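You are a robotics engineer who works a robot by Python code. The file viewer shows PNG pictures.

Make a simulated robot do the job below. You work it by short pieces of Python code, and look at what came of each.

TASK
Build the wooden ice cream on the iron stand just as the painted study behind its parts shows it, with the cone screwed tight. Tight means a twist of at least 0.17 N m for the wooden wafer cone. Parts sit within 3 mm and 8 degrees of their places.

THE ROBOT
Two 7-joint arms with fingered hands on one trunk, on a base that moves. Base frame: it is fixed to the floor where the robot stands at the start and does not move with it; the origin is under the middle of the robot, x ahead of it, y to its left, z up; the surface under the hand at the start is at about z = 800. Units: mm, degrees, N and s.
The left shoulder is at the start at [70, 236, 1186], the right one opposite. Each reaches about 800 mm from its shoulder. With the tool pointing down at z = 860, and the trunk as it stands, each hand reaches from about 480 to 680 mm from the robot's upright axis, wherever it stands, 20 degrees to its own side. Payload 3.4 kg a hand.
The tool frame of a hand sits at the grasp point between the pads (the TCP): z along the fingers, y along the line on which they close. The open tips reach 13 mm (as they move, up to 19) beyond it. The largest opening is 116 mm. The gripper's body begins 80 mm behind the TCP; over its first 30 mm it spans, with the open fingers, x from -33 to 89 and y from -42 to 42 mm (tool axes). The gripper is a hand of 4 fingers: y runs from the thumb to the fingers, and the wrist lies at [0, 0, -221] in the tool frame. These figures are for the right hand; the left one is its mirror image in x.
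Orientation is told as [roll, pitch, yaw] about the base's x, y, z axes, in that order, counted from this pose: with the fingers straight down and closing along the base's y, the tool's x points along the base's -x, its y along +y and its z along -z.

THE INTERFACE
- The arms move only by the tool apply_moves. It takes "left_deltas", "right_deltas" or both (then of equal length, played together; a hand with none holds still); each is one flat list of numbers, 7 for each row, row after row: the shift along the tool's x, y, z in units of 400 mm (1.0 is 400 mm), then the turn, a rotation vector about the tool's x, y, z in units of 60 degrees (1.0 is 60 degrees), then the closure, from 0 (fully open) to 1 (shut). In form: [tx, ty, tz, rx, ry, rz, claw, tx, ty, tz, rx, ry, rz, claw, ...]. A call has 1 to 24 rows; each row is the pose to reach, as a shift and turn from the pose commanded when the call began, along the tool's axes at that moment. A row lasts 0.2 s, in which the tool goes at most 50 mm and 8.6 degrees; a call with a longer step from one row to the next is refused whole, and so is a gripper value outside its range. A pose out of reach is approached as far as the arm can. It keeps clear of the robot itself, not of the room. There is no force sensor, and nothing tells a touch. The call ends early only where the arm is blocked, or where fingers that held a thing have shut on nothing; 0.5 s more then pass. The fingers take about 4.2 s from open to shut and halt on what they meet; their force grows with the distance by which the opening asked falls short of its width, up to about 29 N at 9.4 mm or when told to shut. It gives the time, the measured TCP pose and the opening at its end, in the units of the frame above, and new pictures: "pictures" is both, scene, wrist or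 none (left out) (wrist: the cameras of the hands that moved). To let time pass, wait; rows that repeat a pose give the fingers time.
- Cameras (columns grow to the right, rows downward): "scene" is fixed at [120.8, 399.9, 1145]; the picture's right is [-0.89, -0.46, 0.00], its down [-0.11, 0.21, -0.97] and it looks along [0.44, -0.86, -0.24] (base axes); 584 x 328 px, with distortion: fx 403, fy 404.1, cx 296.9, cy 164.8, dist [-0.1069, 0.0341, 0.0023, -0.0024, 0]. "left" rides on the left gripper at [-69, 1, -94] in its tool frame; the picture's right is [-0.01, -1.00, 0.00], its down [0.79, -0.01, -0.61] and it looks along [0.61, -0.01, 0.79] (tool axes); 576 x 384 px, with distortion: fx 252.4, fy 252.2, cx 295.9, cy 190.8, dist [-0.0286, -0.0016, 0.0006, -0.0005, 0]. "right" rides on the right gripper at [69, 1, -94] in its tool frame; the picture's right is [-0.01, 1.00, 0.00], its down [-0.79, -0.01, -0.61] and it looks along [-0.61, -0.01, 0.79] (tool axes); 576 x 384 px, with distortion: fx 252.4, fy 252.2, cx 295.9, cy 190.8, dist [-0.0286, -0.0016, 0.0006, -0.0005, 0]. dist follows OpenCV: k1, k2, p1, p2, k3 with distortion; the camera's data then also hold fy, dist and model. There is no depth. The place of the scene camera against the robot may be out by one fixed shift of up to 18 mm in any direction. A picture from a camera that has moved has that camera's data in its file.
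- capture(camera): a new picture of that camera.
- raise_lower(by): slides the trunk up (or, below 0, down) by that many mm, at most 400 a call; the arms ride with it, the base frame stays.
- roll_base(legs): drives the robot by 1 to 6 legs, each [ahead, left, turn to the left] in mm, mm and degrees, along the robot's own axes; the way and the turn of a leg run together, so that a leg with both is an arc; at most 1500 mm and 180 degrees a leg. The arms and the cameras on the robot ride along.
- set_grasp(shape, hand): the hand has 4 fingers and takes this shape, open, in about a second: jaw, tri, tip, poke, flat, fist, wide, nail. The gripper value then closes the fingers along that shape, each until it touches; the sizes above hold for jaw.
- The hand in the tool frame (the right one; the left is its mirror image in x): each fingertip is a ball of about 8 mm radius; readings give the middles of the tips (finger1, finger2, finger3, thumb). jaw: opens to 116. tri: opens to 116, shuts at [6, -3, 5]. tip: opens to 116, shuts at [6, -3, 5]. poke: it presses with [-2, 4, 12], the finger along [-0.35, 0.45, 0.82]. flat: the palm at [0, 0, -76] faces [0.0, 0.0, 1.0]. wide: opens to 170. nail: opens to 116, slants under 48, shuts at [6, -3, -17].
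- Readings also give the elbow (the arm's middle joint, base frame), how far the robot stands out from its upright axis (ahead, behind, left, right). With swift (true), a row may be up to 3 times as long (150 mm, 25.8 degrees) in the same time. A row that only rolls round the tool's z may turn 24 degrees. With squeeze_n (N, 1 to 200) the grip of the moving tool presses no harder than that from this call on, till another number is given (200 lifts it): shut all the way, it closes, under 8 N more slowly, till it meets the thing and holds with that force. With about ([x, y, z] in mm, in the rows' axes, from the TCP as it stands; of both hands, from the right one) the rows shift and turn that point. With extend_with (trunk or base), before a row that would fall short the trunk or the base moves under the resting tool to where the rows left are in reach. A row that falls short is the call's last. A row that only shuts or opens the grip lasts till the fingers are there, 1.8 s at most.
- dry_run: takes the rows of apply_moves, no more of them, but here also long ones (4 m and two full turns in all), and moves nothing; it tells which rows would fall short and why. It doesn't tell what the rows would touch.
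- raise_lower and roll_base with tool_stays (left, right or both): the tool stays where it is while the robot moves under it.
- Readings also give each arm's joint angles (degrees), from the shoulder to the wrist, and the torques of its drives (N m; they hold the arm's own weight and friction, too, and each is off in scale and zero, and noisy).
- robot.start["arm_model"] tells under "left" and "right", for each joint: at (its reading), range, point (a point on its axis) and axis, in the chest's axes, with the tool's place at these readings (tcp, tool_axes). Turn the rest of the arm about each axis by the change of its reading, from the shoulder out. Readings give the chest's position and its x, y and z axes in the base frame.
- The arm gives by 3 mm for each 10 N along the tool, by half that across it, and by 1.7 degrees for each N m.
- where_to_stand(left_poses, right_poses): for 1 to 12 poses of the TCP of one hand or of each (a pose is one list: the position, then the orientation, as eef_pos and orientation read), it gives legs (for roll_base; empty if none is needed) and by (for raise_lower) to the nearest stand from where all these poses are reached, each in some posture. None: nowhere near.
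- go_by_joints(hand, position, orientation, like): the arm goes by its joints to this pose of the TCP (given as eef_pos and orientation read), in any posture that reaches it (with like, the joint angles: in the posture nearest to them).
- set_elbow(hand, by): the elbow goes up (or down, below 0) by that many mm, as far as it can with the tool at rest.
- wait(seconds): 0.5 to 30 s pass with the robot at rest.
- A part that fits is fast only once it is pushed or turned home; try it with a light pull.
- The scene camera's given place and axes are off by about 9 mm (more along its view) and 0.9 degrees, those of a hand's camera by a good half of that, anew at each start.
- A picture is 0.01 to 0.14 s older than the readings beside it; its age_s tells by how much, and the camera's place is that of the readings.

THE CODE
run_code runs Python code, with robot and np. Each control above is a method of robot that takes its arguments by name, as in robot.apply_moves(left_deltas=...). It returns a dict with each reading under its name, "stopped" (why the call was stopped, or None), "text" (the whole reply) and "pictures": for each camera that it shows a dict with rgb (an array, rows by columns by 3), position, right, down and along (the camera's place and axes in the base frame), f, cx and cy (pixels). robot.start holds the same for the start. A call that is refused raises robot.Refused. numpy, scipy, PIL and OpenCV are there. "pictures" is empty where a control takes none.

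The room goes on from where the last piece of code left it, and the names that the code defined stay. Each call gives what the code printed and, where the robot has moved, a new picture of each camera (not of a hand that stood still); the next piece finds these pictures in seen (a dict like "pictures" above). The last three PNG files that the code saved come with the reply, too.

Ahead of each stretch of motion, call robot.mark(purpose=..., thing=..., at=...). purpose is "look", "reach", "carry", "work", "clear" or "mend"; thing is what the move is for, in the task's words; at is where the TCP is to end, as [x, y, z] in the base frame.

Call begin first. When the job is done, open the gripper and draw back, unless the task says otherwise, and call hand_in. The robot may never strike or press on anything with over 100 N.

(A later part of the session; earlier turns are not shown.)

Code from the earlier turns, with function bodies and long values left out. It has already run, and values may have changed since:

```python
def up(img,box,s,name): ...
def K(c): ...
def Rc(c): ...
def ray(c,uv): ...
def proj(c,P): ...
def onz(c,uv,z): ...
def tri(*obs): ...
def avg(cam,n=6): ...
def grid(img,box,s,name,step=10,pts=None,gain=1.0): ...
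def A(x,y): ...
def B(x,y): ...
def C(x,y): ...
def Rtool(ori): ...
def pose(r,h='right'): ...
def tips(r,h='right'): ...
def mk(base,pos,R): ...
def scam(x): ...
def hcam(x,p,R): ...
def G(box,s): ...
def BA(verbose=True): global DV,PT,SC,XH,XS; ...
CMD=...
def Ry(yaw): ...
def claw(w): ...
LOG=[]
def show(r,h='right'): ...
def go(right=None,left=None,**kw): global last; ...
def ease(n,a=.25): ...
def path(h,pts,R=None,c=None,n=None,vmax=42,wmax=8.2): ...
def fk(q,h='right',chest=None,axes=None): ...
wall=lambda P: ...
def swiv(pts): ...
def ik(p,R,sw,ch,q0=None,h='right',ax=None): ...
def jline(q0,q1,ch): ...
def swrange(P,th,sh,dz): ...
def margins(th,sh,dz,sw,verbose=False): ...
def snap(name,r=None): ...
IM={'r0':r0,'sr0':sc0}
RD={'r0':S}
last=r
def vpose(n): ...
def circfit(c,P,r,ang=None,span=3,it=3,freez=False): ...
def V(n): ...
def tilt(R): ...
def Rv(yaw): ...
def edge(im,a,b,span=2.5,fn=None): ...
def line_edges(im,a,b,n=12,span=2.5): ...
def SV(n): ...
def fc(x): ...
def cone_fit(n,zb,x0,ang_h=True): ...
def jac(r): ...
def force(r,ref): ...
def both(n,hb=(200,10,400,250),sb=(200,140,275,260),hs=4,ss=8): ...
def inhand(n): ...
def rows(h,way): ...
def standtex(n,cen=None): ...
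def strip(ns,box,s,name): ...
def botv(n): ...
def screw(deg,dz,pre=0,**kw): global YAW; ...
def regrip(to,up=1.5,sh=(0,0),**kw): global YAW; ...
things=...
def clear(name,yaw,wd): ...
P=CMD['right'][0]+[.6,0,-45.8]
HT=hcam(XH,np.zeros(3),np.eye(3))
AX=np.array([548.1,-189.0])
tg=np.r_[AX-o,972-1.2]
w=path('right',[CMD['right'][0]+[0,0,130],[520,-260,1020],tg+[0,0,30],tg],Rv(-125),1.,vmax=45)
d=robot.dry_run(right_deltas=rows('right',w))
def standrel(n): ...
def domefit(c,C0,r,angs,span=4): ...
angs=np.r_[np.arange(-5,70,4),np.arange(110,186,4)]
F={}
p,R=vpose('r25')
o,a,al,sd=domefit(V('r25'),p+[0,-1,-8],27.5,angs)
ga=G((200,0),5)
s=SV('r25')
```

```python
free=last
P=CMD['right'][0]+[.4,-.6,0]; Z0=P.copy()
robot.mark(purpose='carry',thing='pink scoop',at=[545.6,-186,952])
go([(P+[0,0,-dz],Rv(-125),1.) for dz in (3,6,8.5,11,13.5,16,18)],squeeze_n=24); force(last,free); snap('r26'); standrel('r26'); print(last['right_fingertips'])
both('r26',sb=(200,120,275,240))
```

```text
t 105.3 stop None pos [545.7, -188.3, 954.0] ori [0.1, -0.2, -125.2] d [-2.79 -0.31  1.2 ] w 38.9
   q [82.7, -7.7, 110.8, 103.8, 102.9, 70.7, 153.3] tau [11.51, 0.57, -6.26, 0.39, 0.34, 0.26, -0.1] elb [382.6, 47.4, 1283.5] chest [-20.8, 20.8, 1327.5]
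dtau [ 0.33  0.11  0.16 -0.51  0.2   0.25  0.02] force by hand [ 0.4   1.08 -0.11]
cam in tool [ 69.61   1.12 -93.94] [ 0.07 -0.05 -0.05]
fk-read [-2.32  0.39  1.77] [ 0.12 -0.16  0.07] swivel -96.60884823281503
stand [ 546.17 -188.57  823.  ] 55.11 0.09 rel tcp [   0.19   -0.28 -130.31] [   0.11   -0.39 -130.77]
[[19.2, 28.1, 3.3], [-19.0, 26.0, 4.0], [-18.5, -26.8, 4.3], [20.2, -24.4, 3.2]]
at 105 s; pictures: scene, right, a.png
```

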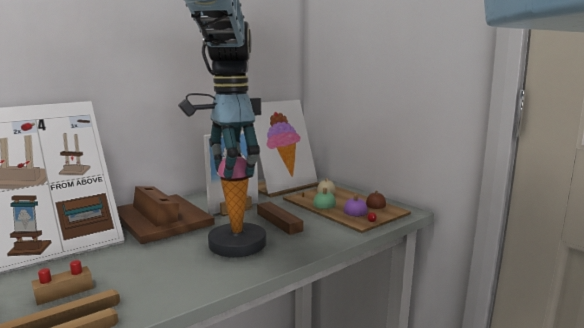

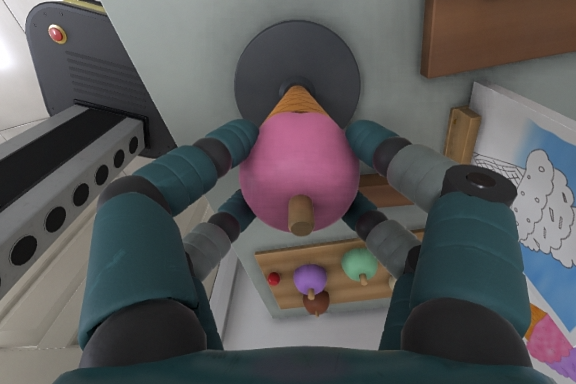

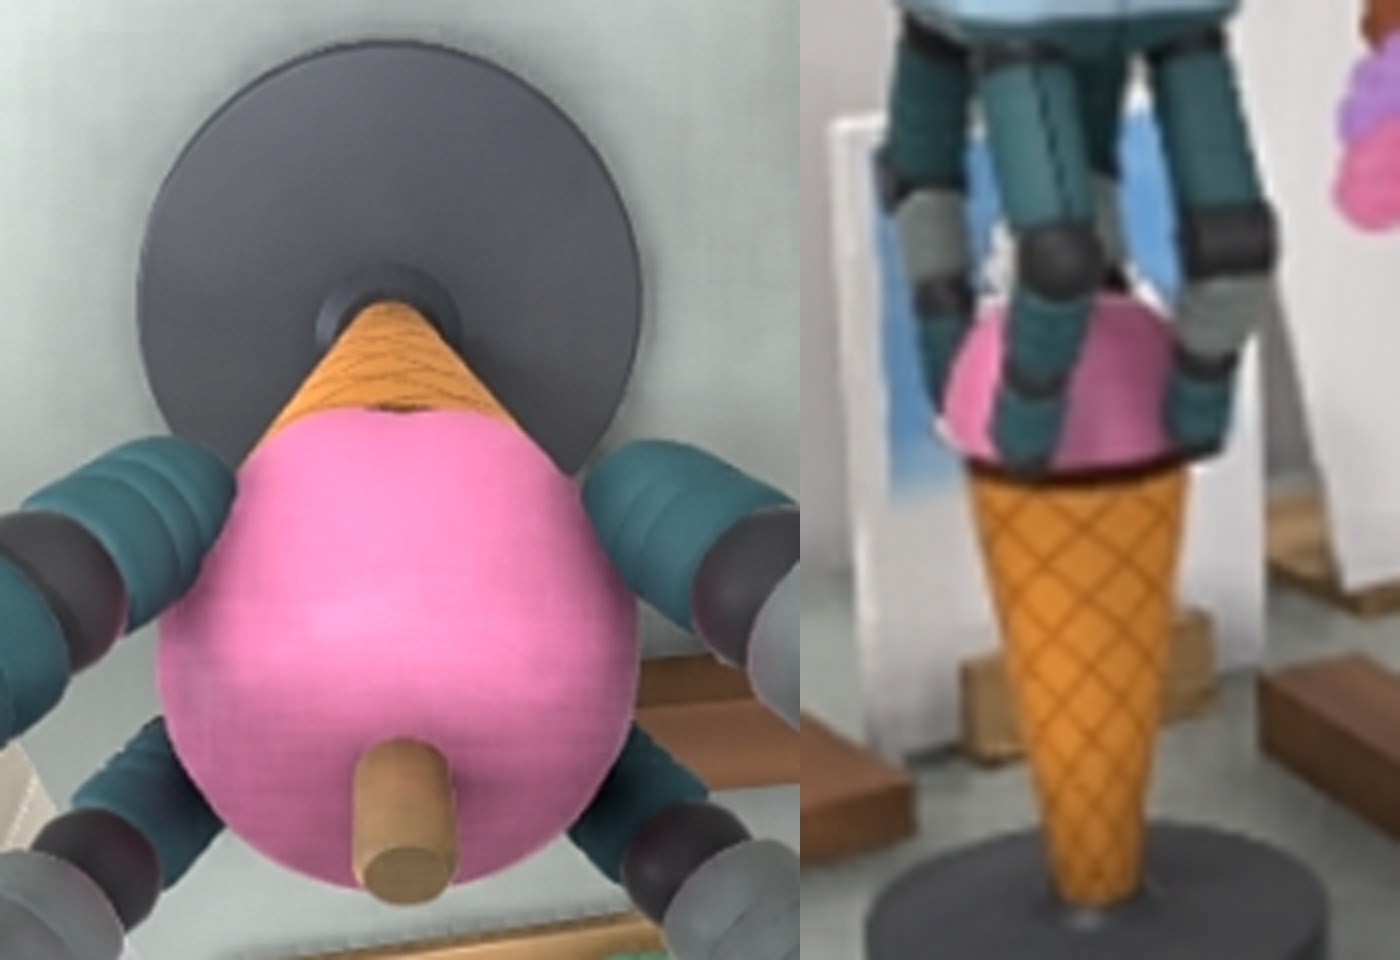

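```python
free=last
P=CMD['right'][0]+[0,.3,0]
robot.mark(purpose='work',thing='pink scoop',at=[545.6,-187.6,950])
go([(P+[0,0,-dz],Rv(-125),1.) for dz in (2.5,5,7.5,10)]); force(last,free); snap('r27'); standrel('r27'); print(last['right_fingertips'])
both('r27',sb=(200,120,275,240))
```

```text
t 106.8 stop None pos [546.2, -187.4, 947.6] ori [0.3, -0.3, -125.1] d [-2.29  0.29  4.8 ] w 39.8
   q [82.0, -7.5, 111.3, 103.1, 103.5, 70.0, 153.6] tau [9.65, -0.73, -2.59, -0.14, 0.41, 0.64, -0.09] elb [383.1, 46.8, 1280.3] chest [-21.1, 20.6, 1326.9]
dtau [-1.86 -1.3   3.67 -0.53  0.07  0.38  0.01] force by hand [-0.85  1.82 -9.46]
cam in tool [ 69.22   0.39 -94.76] [0.01 0.03 0.07]
fk-read [-2.27 -1.41  1.98] [ 0.1  -0.19 -0.16] swivel -96.4885993793607
stand [ 546.42 -187.38  823.  ] 54.92 0.07 rel tcp [   0.21   -0.27 -125.07] [   0.26   -0.19 -124.75]
[[19.2, 28.1, 3.3], [-18.7, 27.1, 4.0], [-18.5, -26.8, 4.3], [20.8, -25.3, 2.8]]
at 107 s; pictures: scene, right, a.png
```

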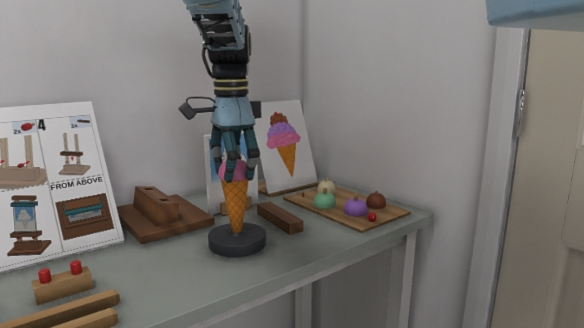

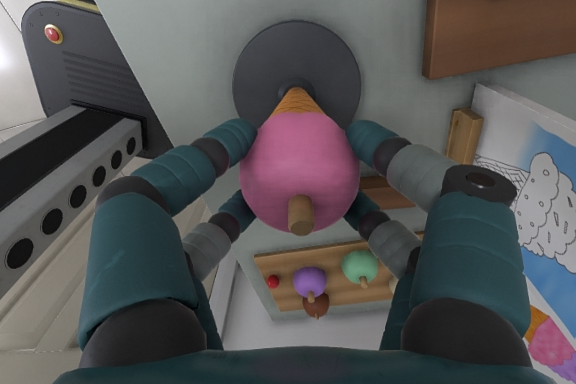

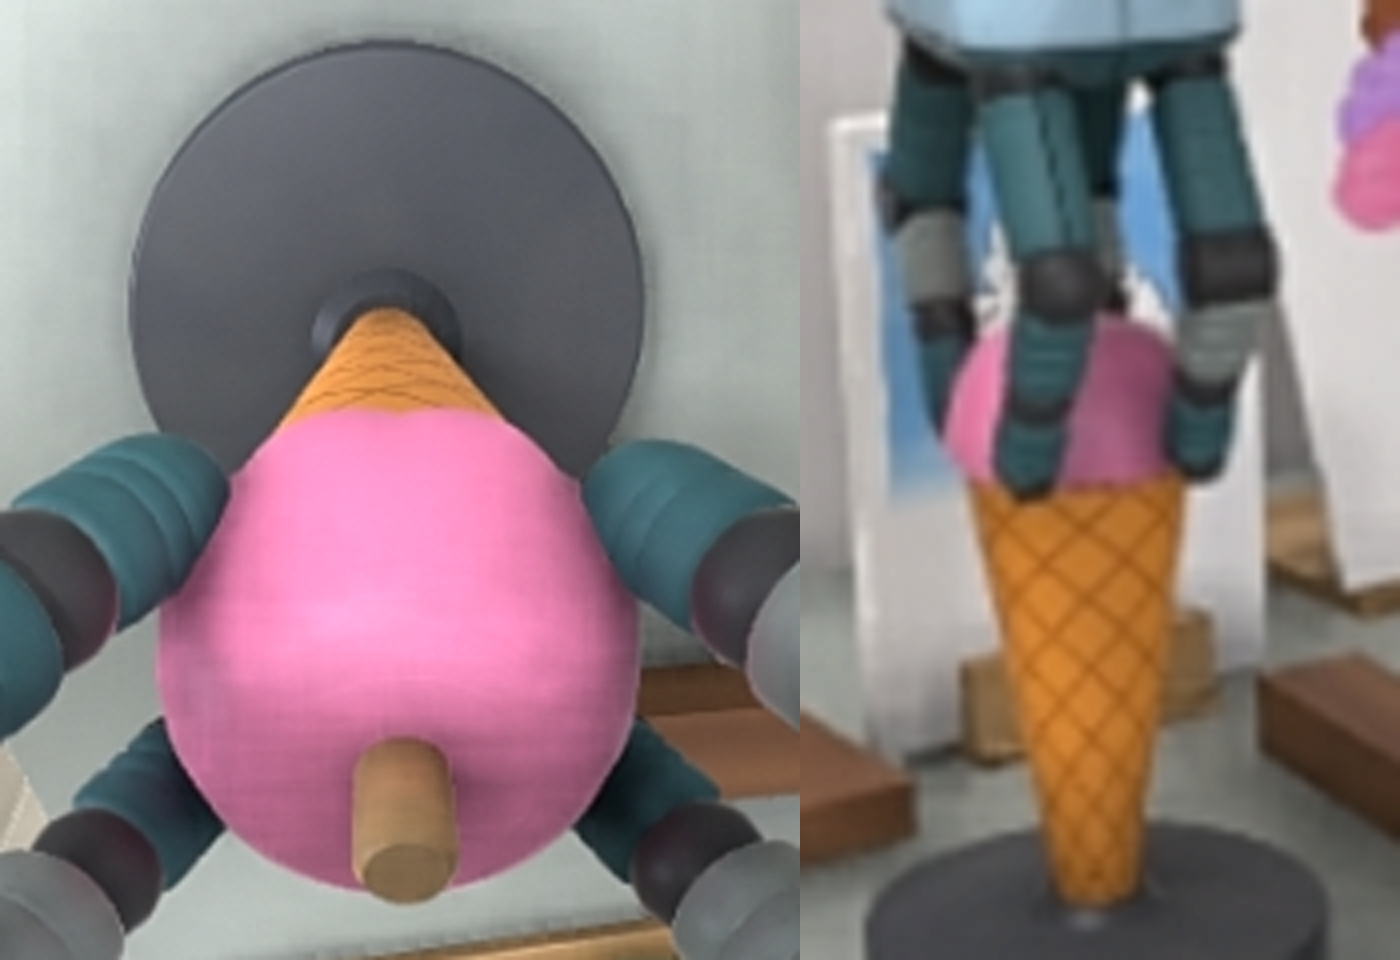

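```python
P=CMD['right'][0].copy(); print(P)
robot.mark(purpose='work',thing='pink scoop',at=[545.8,-187.6,948])
go([(P+[0,0,dz],Rv(-125),1.) for dz in (-2,-3.5)]); force(last,free)
go([(P+[0,0,dz],Rv(-125),1.) for dz in (0,3.5,5.8)]); force(last,free); snap('r28'); standrel('r28'); print(last['right_fingertips'])
both('r28',sb=(200,120,275,240))
```

```text
[ 548.49 -187.69  942.8 ]
t 107.8 stop None pos [546.1, -187.4, 947.3] ori [0.5, -0.2, -125.2] d [-2.39  0.29  8.  ] w 39.8
   q [81.9, -7.3, 111.4, 102.7, 103.6, 69.8, 153.7] tau [6.64, -0.13, 0.53, -0.67, 0.24, 0.65, -0.04] elb [385.5, 49.1, 1277.5] chest [-22.7, 21.5, 1327.5]
dtau [-4.87 -0.7   6.79 -1.06 -0.1   0.39  0.06] force by hand [ -1.18   1.04 -19.99]
t 108.7 stop None pos [546.3, -187.5, 948.1] ori [0.1, -0.2, -125.2] d [-2.19  0.19 -0.5 ] w 39.8
   q [82.2, -7.5, 111.2, 103.3, 103.3, 70.2, 153.5] tau [12.33, 0.99, -6.36, 0.53, 0.32, 0.36, -0.11] elb [384.9, 47.6, 1277.3] chest [-20.9, 20.5, 1326.1]
dtau [ 0.82  0.42 -0.1   0.14 -0.02  0.1  -0.01] force by hand [-0.37  0.33  1.56]
cam in tool [ 68.99   0.95 -95.24] [-0.05 -0.1  -0.03]
fk-read [-2.97 -1.4   1.7 ] [-0.02 -0.17 -0.06] swivel -96.53954602544653
stand [ 546.58 -187.77  823.  ] 55.04 0.09 rel tcp [   0.17   -0.11 -125.37] [   0.14   -0.15 -125.53]
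[[19.2, 28.1, 3.3], [-18.7, 27.1, 4.0], [-18.5, -26.8, 4.3], [20.8, -25.3, 2.8]]
at 109 s; pictures: scene, a.png
```

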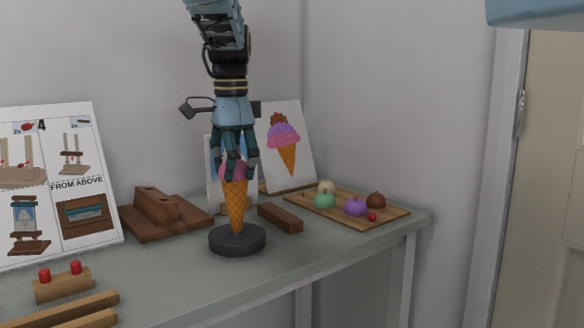

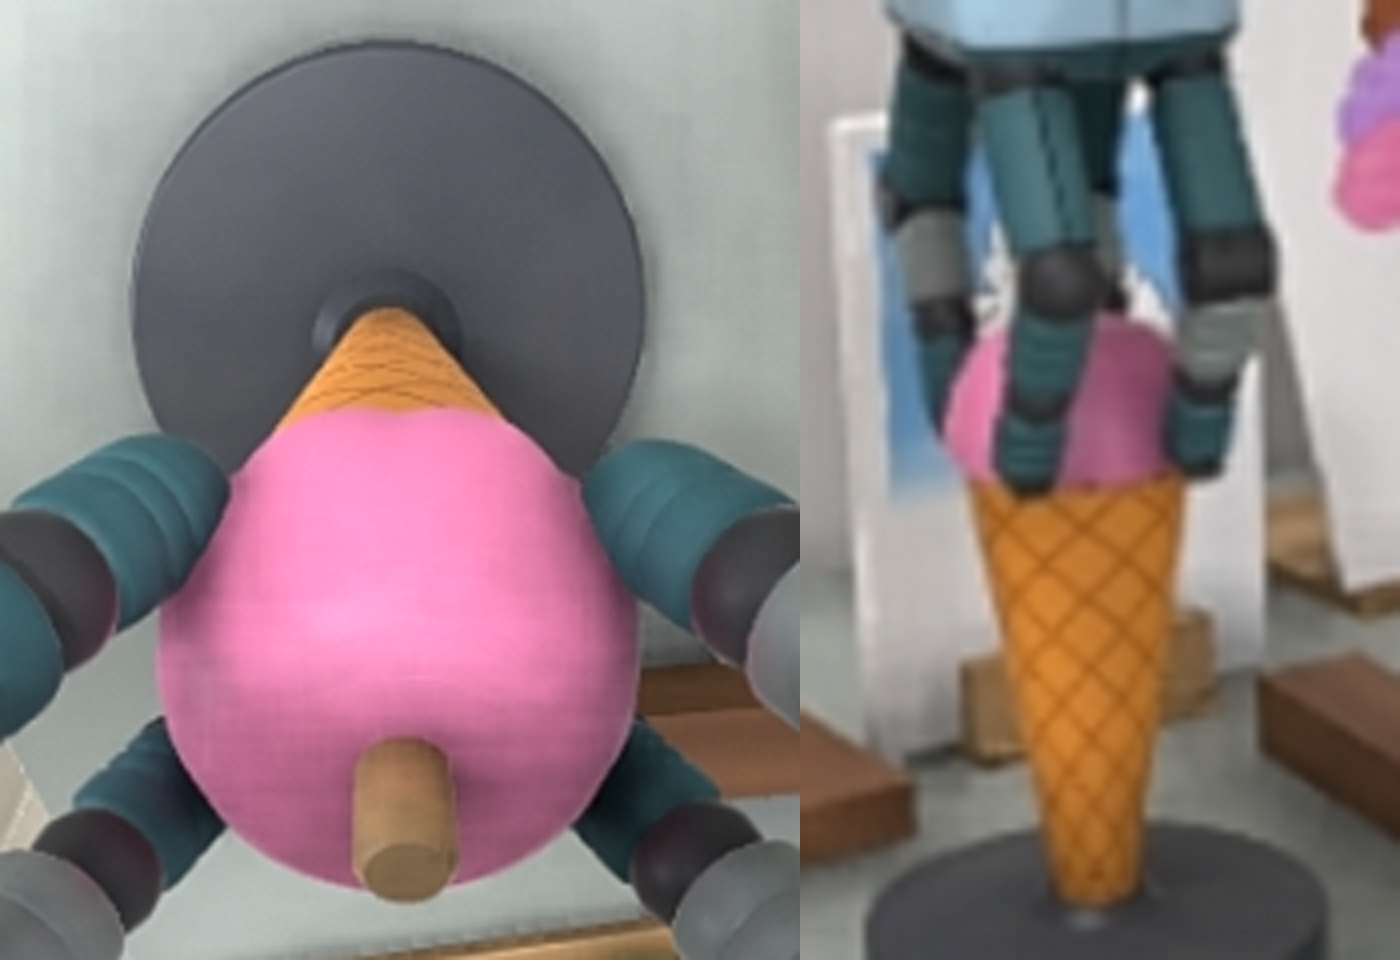

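```python
go([(CMD['right'][0]+[0,0,1.0],Rv(-125),1.)]); force(last,free); snap('r29'); standrel('r29')
strip(['sr26','sr27','sr28','sr29'],(212,150,258,195),8,'a.png')
del things['pink']
print([(y,clear('purple',y,60)) for y in range(-140,0,6)])
```

```text
t 108.9 stop None pos [545.8, -187.1, 948.6] ori [0.0, -0.1, -125.2] d [-2.69  0.59 -1.  ] w 39.8
   q [82.3, -7.5, 111.2, 103.4, 103.3, 70.3, 153.4] tau [12.68, 1.04, -6.74, 0.73, 0.34, 0.32, -0.1] elb [381.2, 49.2, 1278.6] chest [-20.5, 20.2, 1326.2]
dtau [ 1.17  0.47 -0.48  0.34  0.    0.06  0.  ] force by hand [-0.36  0.19  2.83]
cam in tool [ 68.96   1.54 -94.92] [-0.06 -0.12 -0.03]
fk-read [-2.33 -1.74  1.6 ] [-0.04 -0.19 -0.05] swivel -96.60831206178419
stand [ 546.3  -187.58  823.  ] 55.06 0.09 rel tcp [   0.17   -0.11 -125.64] [   0.13   -0.17 -125.88]
[(-140, -0.3), (-134, 2.7), (-128, 3.3), (-122, 3.3), (-116, 4.2), (-110, 1.0), (-104, -1.4), (-98, -2.5), (-92, -2.0), (-86, 0.1), (-80, 3.2), (-74, 1.6), (-68, -1.5), (-62, -3.9), (-56, -5.3), (-50, -5.5), (-44, -4.6), (-38, -2.6), (-32, 0.3), (-26, 3.7), (-20, 1.1), (-14, -1.9), (-8, -4.1), (-2, -5.4)]
at 109 s; pictures: scene, a.png
```

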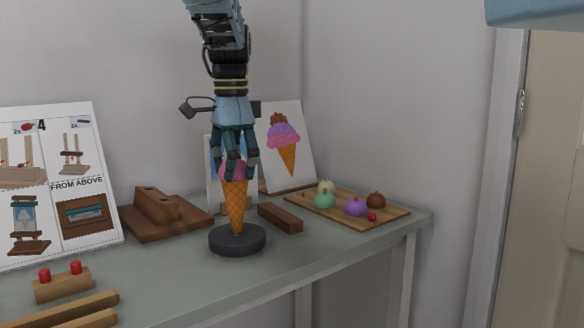

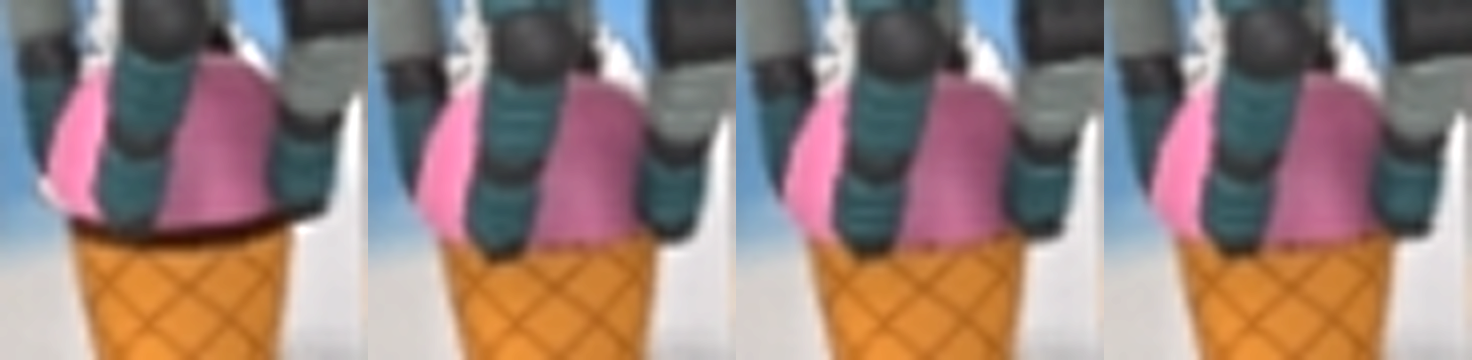

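```python
print([(y,clear('purple',y,57)) for y in range(-134,-110,2)])
P=CMD['right'][0]+[0,0,-1.8]
robot.mark(purpose='clear',thing='pink scoop',at=[546,-187.6,1002])
go([(P,Rv(-125),1.),(P,Rv(-125),claw(57))]+path('right',[P+[0,0,54]],Rv(-125),claw(57),n=4)); snap('r30'); standrel('r30')
OFF=np.array([-2.3,.4,.8])
w=path('right',[np.array([500,-265,1012])-OFF,np.array([398,-430,940])-OFF,np.array([395.5,-435,870])-OFF],Rv(-120),claw(57))
d=robot.dry_run(right_deltas=rows('right',w+[(np.array([395.5,-435,820])-OFF,Rv(-120),0)])); print(d['text'],len(w))
if 'every row' in d['text']:
    robot.mark(purpose='reach',thing='purple scoop',at=[395.5,-435,822])
    go(w); snap('r31')
    grid(IM['r31']['rgb'],(160,20,440,260),5,'a.png',10,gain=1.5,pts=proj(V('r31'),[PT['purppeg'],PT['brownpeg'],PT['cherry']]))
    grid(IM['sr31']['rgb'],(200,130,410,260),6,'b.png',10,pts=proj(SC,tips(last)),gain=1.5)
    grid(IM['r30']['rgb'],(200,0,400,200),5,'c.png',10,gain=1.5)
    print(vpose('r31')[0])
```

```text
[(-134, 4.1), (-132, 5.0), (-130, 4.7), (-128, 4.6), (-126, 4.5), (-124, 4.5), (-122, 4.7), (-120, 4.9), (-118, 5.3), (-116, 5.7), (-114, 4.6), (-112, 3.5)]
t 111.4 stop None pos [545.5, -187.0, 1001.9] ori [0.1, -0.1, -125.2] d [-2.99  0.69  0.1 ] w 57.2
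   q [87.6, -9.5, 106.2, 108.3, 97.8, 74.9, 152.8] tau [11.76, 0.75, -6.95, 0.61, 0.04, 0.11, -0.03] elb [380.3, 57.2, 1310.5] chest [-20.7, 20.8, 1326.4]
cam in tool [ 69.54   0.44 -94.52] [-0.04 -0.16  0.04]
fk-read [-2.95 -0.93  1.75] [ 0.08 -0.16  0.01] swivel -96.98448379421521
stand [ 546.18 -187.65  823.  ] 54.97 0.13 rel tcp [   0.61   -0.93 -179.14] [   0.63   -0.9  -178.99]
every row is in reach
right fingertips at the last pose, as now bent (base frame): [[436.0, -436.0, 816.0], [418.0, -470.0, 816.0], [355.0, -433.0, 816.0], [373.0, -400.0, 815.0]] 12
t 114.4 stop None pos [394.5, -435.7, 868.6] ori [-0.1, -0.3, -120.2] d [-3.3 -0.3 -0.6] w 57.2
   q [62.3, 35.5, 130.3, 91.6, 114.5, 68.9, 108.3] tau [4.53, 4.9, -5.83, 2.13, 0.14, -0.03, -0.09] elb [421.0, -156.9, 1213.4] chest [-19.5, 20.9, 1325.8]
cam in tool [ 70.27   0.76 -95.17] [-0.06 -0.11 -0.1 ]
fk-read [-1.65  1.86  2.22] [ 0.07 -0.14  0.01] swivel -87.2924431650119
[ 394.91 -435.22  869.  ]
at 114 s; pictures: scene, right, a.png, b.png, c.png
```

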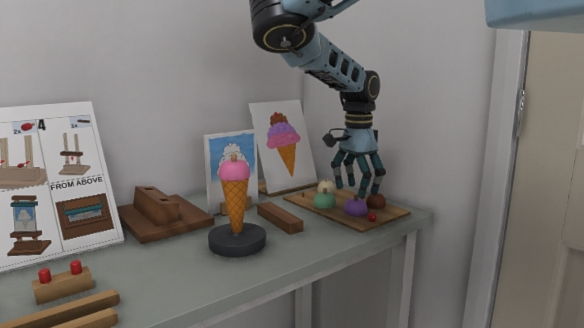

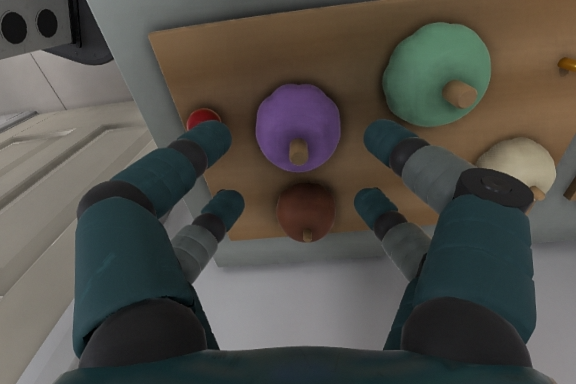

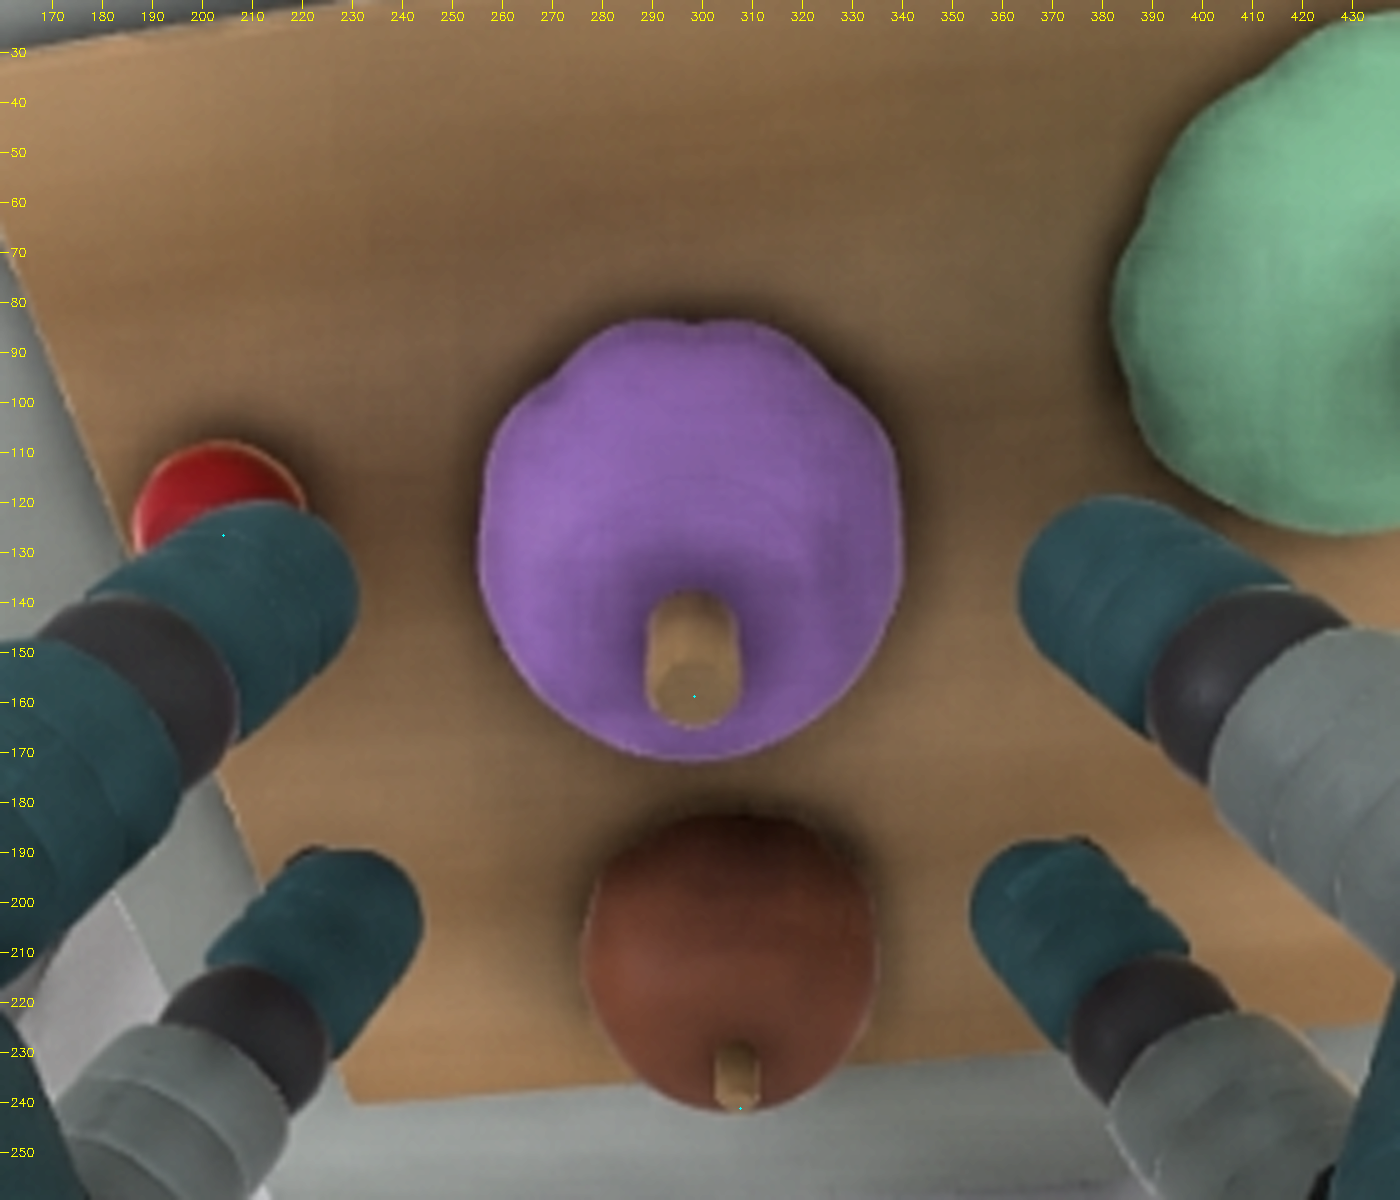

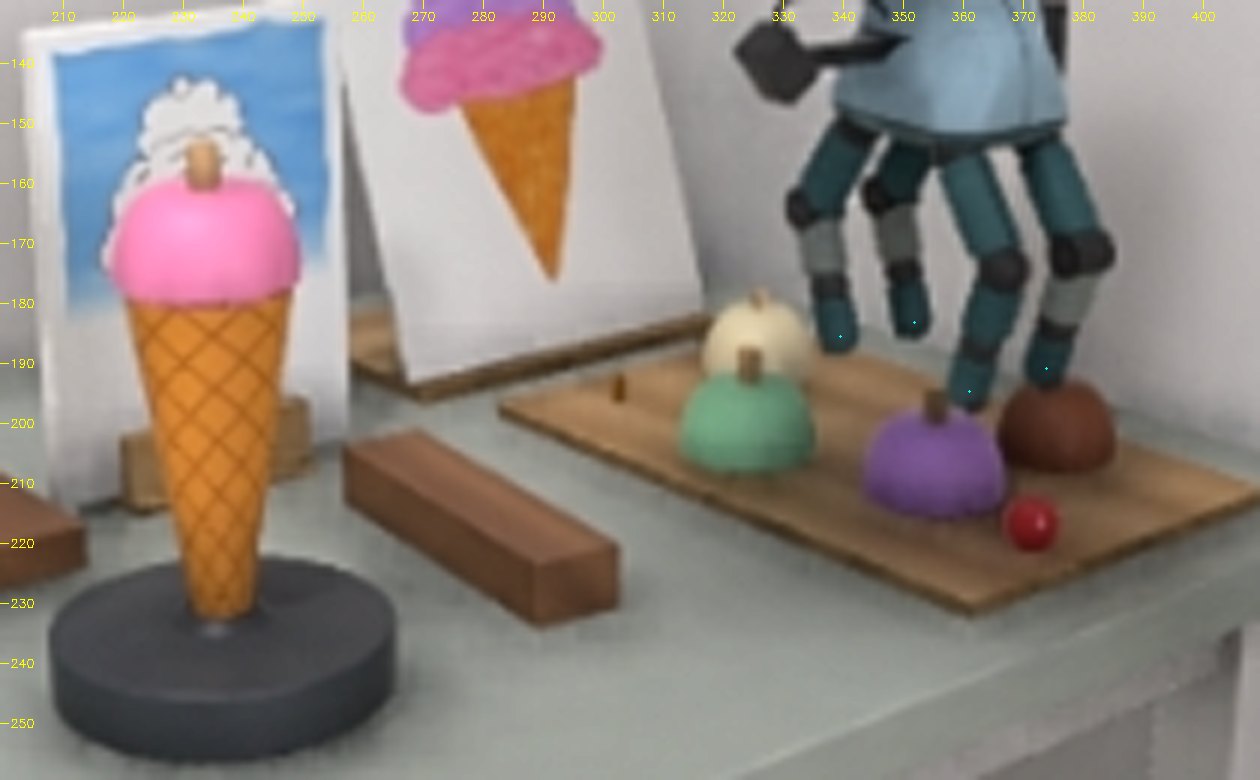

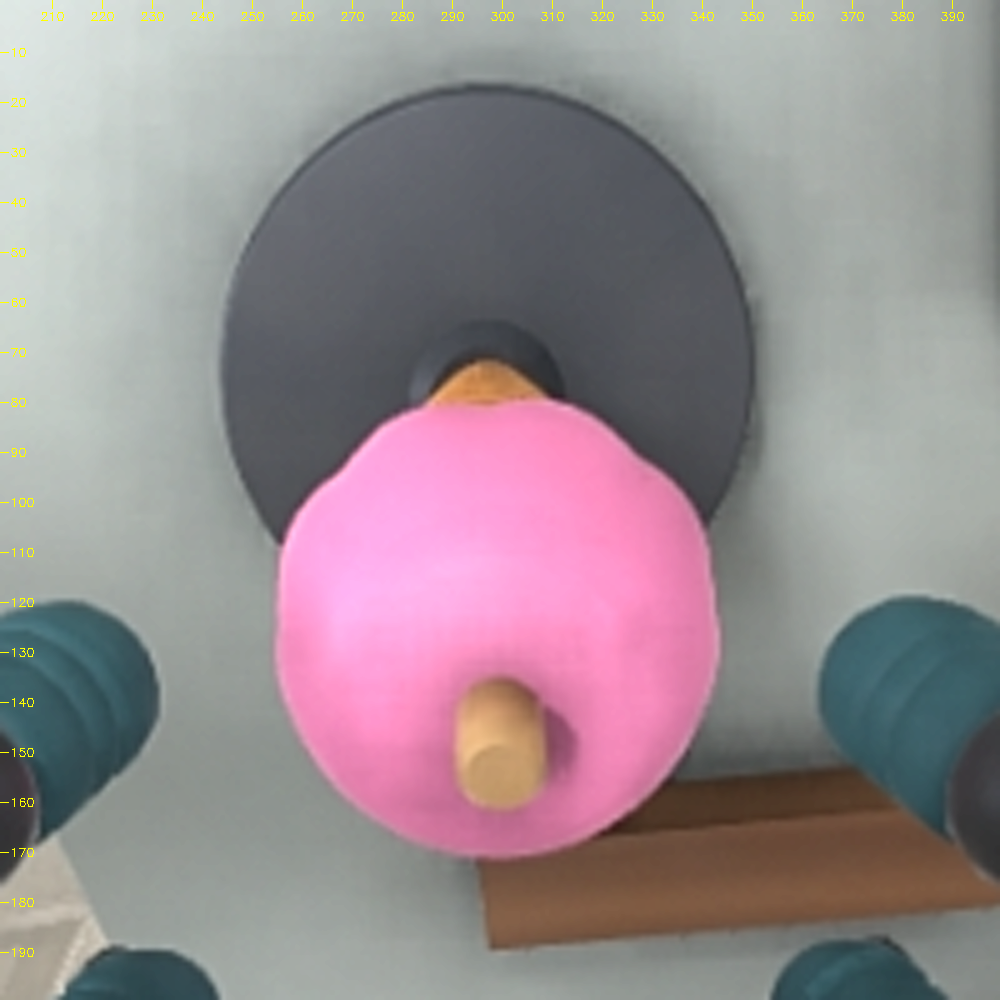

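```python
ga=G((200,0),5); gb=G((200,130),6)
pk=tri((V('r30'),ga(501,777)),(SC,gb(203,142))); print('pink peg',pk,'rel',pk[0]-vpose('r30')[0])
P=CMD['right'][0]+[.5,.2,-46.5]
w=path('right',[P],Rv(-118),n=5); w+=[(P,w[-1][1],1.)]
robot.mark(purpose='reach',thing='purple scoop',at=[395.5,-435,822.5])
go(w,squeeze_n=14); snap('r32'); print(last['right_fingertips'],vpose('r32')[0])
assert 25<last['right_grip_width']<48
tg=np.array([548.9,-188.0,998])
w=path('right',[CMD['right'][0]+[0,0,140],[505,-265,1040],tg+[0,0,28],tg],Rv(-110),1.,vmax=45)
d=robot.dry_run(right_deltas=rows('right',w)); print(d['text'],len(w))
if 'every row' in d['text']:
    robot.mark(purpose='carry',thing='purple scoop',at=[546.2,-187.7,979])
    go(w); snap('r33'); print(last['right_fingertips'])
    grid(IM['r33']['rgb'],(200,0,400,260),5,'a.png',10,gain=1.5)
    grid(IM['sr33']['rgb'],(200,110,275,190),14,'b.png',5,pts=proj(SC,tips(last)),gain=1.5)
    grid(IM['r32']['rgb'],(200,0,400,260),5,'c.png',10,gain=1.5)
```

```text
pink peg (array([ 545.98, -188.23,  978.33]), array([0.24, 0.24])) rel [  0.44  -1.47 -23.66]
t 117.2 stop None pos [396.5, -434.1, 824.4] ori [-0.1, -0.1, -118.2] d [-1.8  1.1  1.7] w 36.4
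   q [56.2, 36.8, 137.8, 83.0, 116.2, 63.8, 108.6] tau [4.07, 6.15, -5.69, 2.12, 0.11, 0.04, -0.07] elb [411.4, -166.2, 1191.2] chest [-19.4, 20.9, 1325.8]
cam in tool [ 69.76   1.15 -94.32] [ 0.1  -0.03 -0.03]
fk-read [-1.29  0.94  0.81] [ 0.21 -0.25 -0.05] swivel -88.1509553103548
[[19.1, 26.2, 3.6], [-19.5, 26.2, 3.9], [-19.1, -26.1, 4.6], [19.5, -24.0, 3.5]] [ 396.88 -433.86  824.35]
every row is in reach
right fingertips at the last pose, as now bent (base frame): [[577.0, -178.0, 995.0], [564.0, -214.0, 995.0], [516.0, -196.0, 995.0], [530.0, -161.0, 995.0]] 13
t 120.3 stop None pos [547.1, -185.7, 998.5] ori [0.0, -0.2, -110.4] d [-1.8  2.3  0.5] w 36.4
   q [84.0, -10.3, 103.6, 107.8, 100.2, 77.8, 138.8] tau [10.89, 1.4, -6.7, 0.69, 0.18, -0.02, -0.1] elb [376.4, 58.9, 1290.1] chest [-20.6, 20.7, 1325.2]
cam in tool [ 69.73   1.05 -94.54] [ 0.04 -0.06 -0.14]
fk-read [-3.73 -1.92  1.66] [ 0.01 -0.05  0.11] swivel -92.90812664335851
[[19.8, 25.5, 4.3], [-18.5, 24.1, 4.9], [-19.1, -26.1, 4.6], [19.5, -24.0, 3.5]]
at 120 s; pictures: scene, right, a.png, b.png, c.png
```

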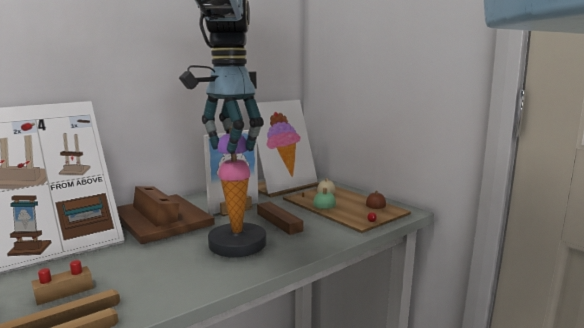

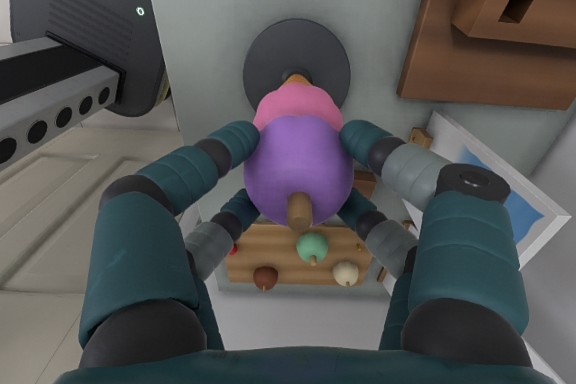

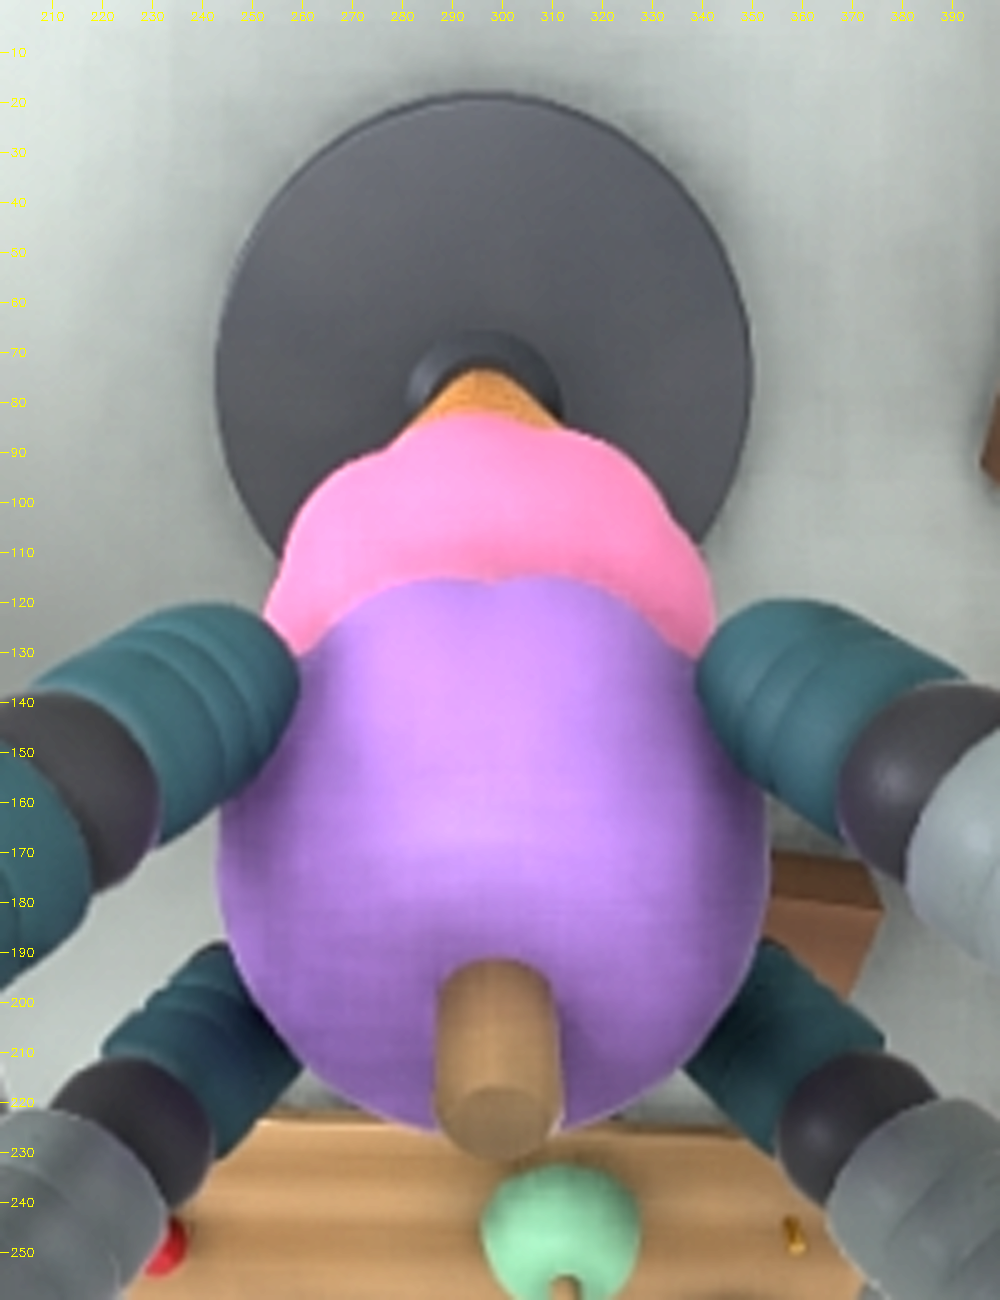

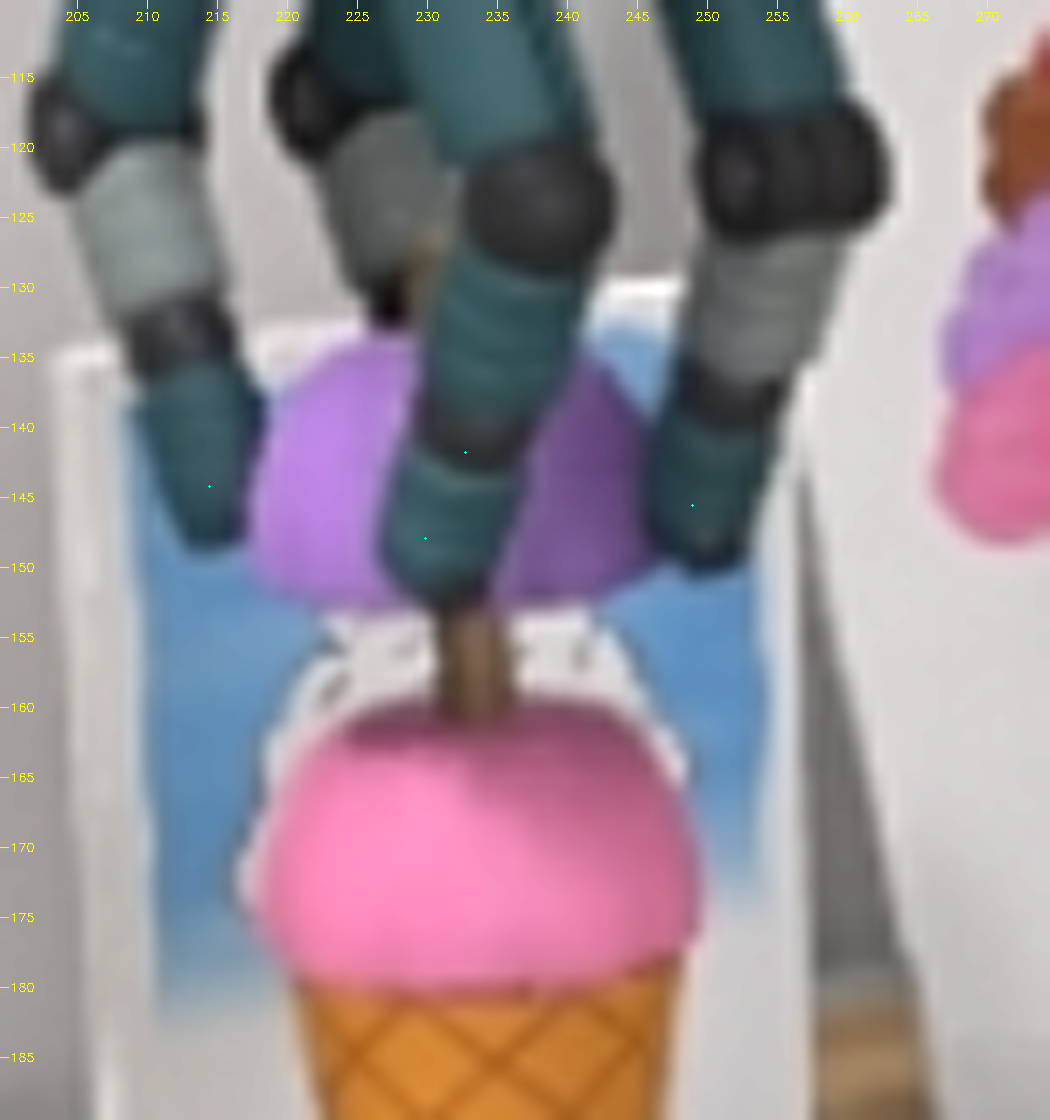

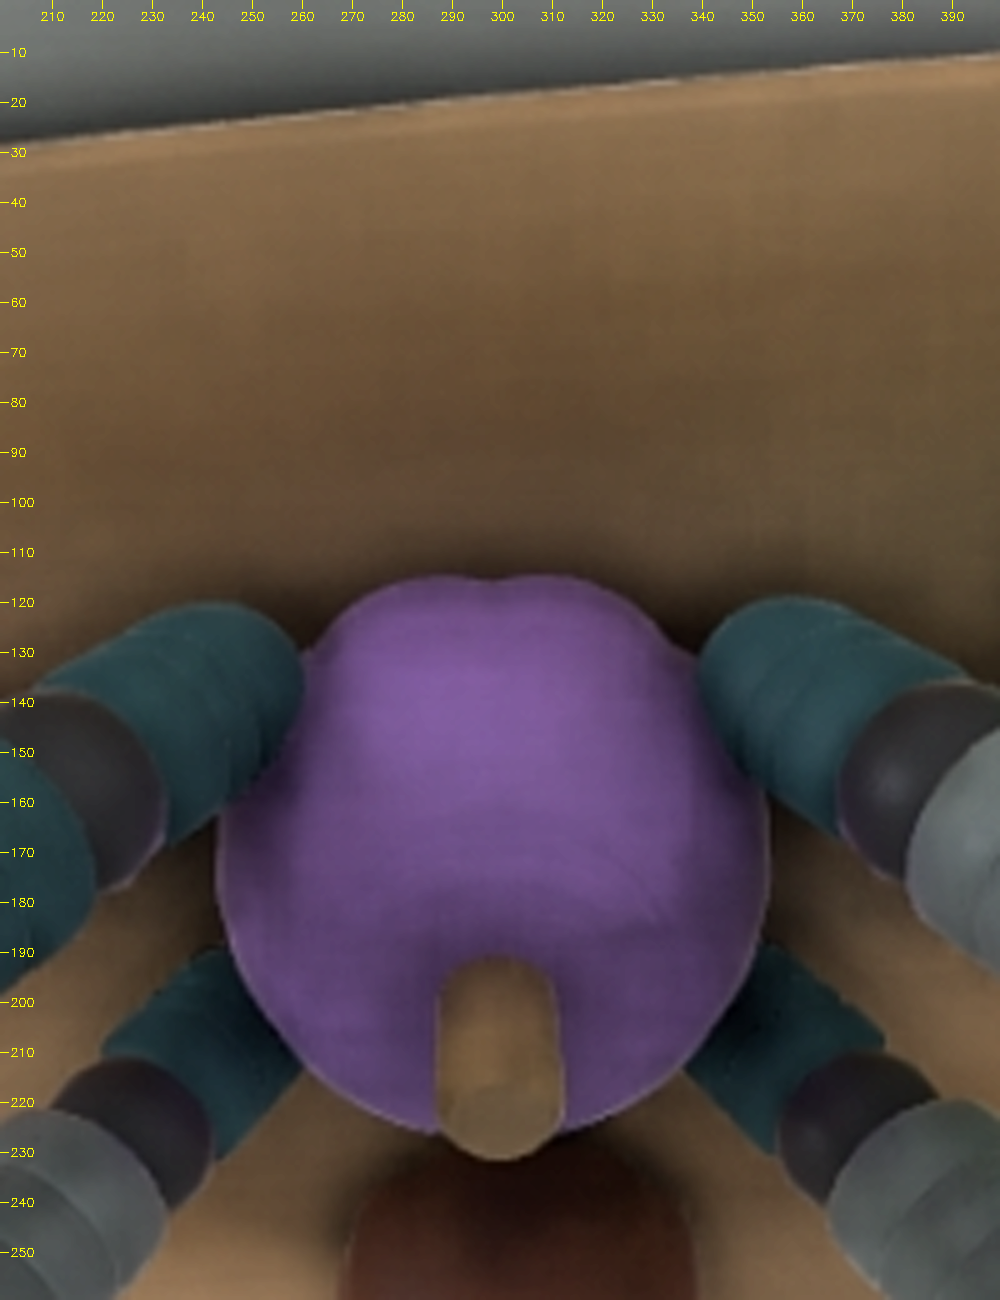

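```python
p,R=vpose('r33'); s=standrel('r33'); pg=onz(V('r33'),ga(499,1122),p[2]+28.3)-p; print('peg rel',pg,p,tilt(R))
dl=s[:2]+[-.1,-.3]-pg[:2]*.7; print(dl); assert np.abs(dl).max()<3
free=last
P=CMD['right'][0]+[dl[0],dl[1]*.8,0]
robot.mark(purpose='carry',thing='purple scoop',at=[546.2,-187.7,982])
go([(P+[0,0,-dz],Rv(-110),1.) for dz in (1.5,3.5,6,8.5,11,13.5,16)],squeeze_n=24); force(last,free); snap('r34'); standrel('r34'); print(last['right_fingertips'])
both('r34',sb=(200,110,275,230))
```

```text
stand [ 546.74 -186.51  823.  ] 54.77 0.07 rel tcp [  -0.8    -1.34 -176.71] [  -0.7    -1.07 -175.57]
peg rel [ 0.05 -0.87 28.3 ] [ 547.44 -185.44  998.57] [-0.09 -0.18]
[-0.88 -0.9 ]
t 122.2 stop None pos [545.5, -188.7, 983.3] ori [0.0, -0.2, -110.4] d [-2.52  0.02  1.3 ] w 35.6
   q [82.6, -9.6, 105.2, 106.8, 102.1, 76.4, 138.5] tau [10.71, 0.7, -6.31, 0.96, 0.15, -0.07, -0.02] elb [379.0, 55.6, 1280.9] chest [-20.6, 20.8, 1325.2]
dtau [-0.18 -0.7   0.39  0.27 -0.03 -0.05  0.08] force by hand [-0.31  0.09 -0.81]
cam in tool [ 70.24   0.43 -95.15] [ 0.03 -0.08 -0.24]
fk-read [-2.61 -0.85  1.52] [ 0.07 -0.21  0.07] swivel -92.81491455590444
stand [ 545.69 -187.87  823.  ] 55.05 0.1 rel tcp [   0.04    0.3  -160.45] [   0.02    0.24 -160.68]
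[[19.8, 25.5, 4.3], [-18.5, 24.1, 4.9], [-19.1, -26.1, 4.6], [20.2, -23.9, 4.6]]
at 122 s; pictures: scene, right, a.png
```

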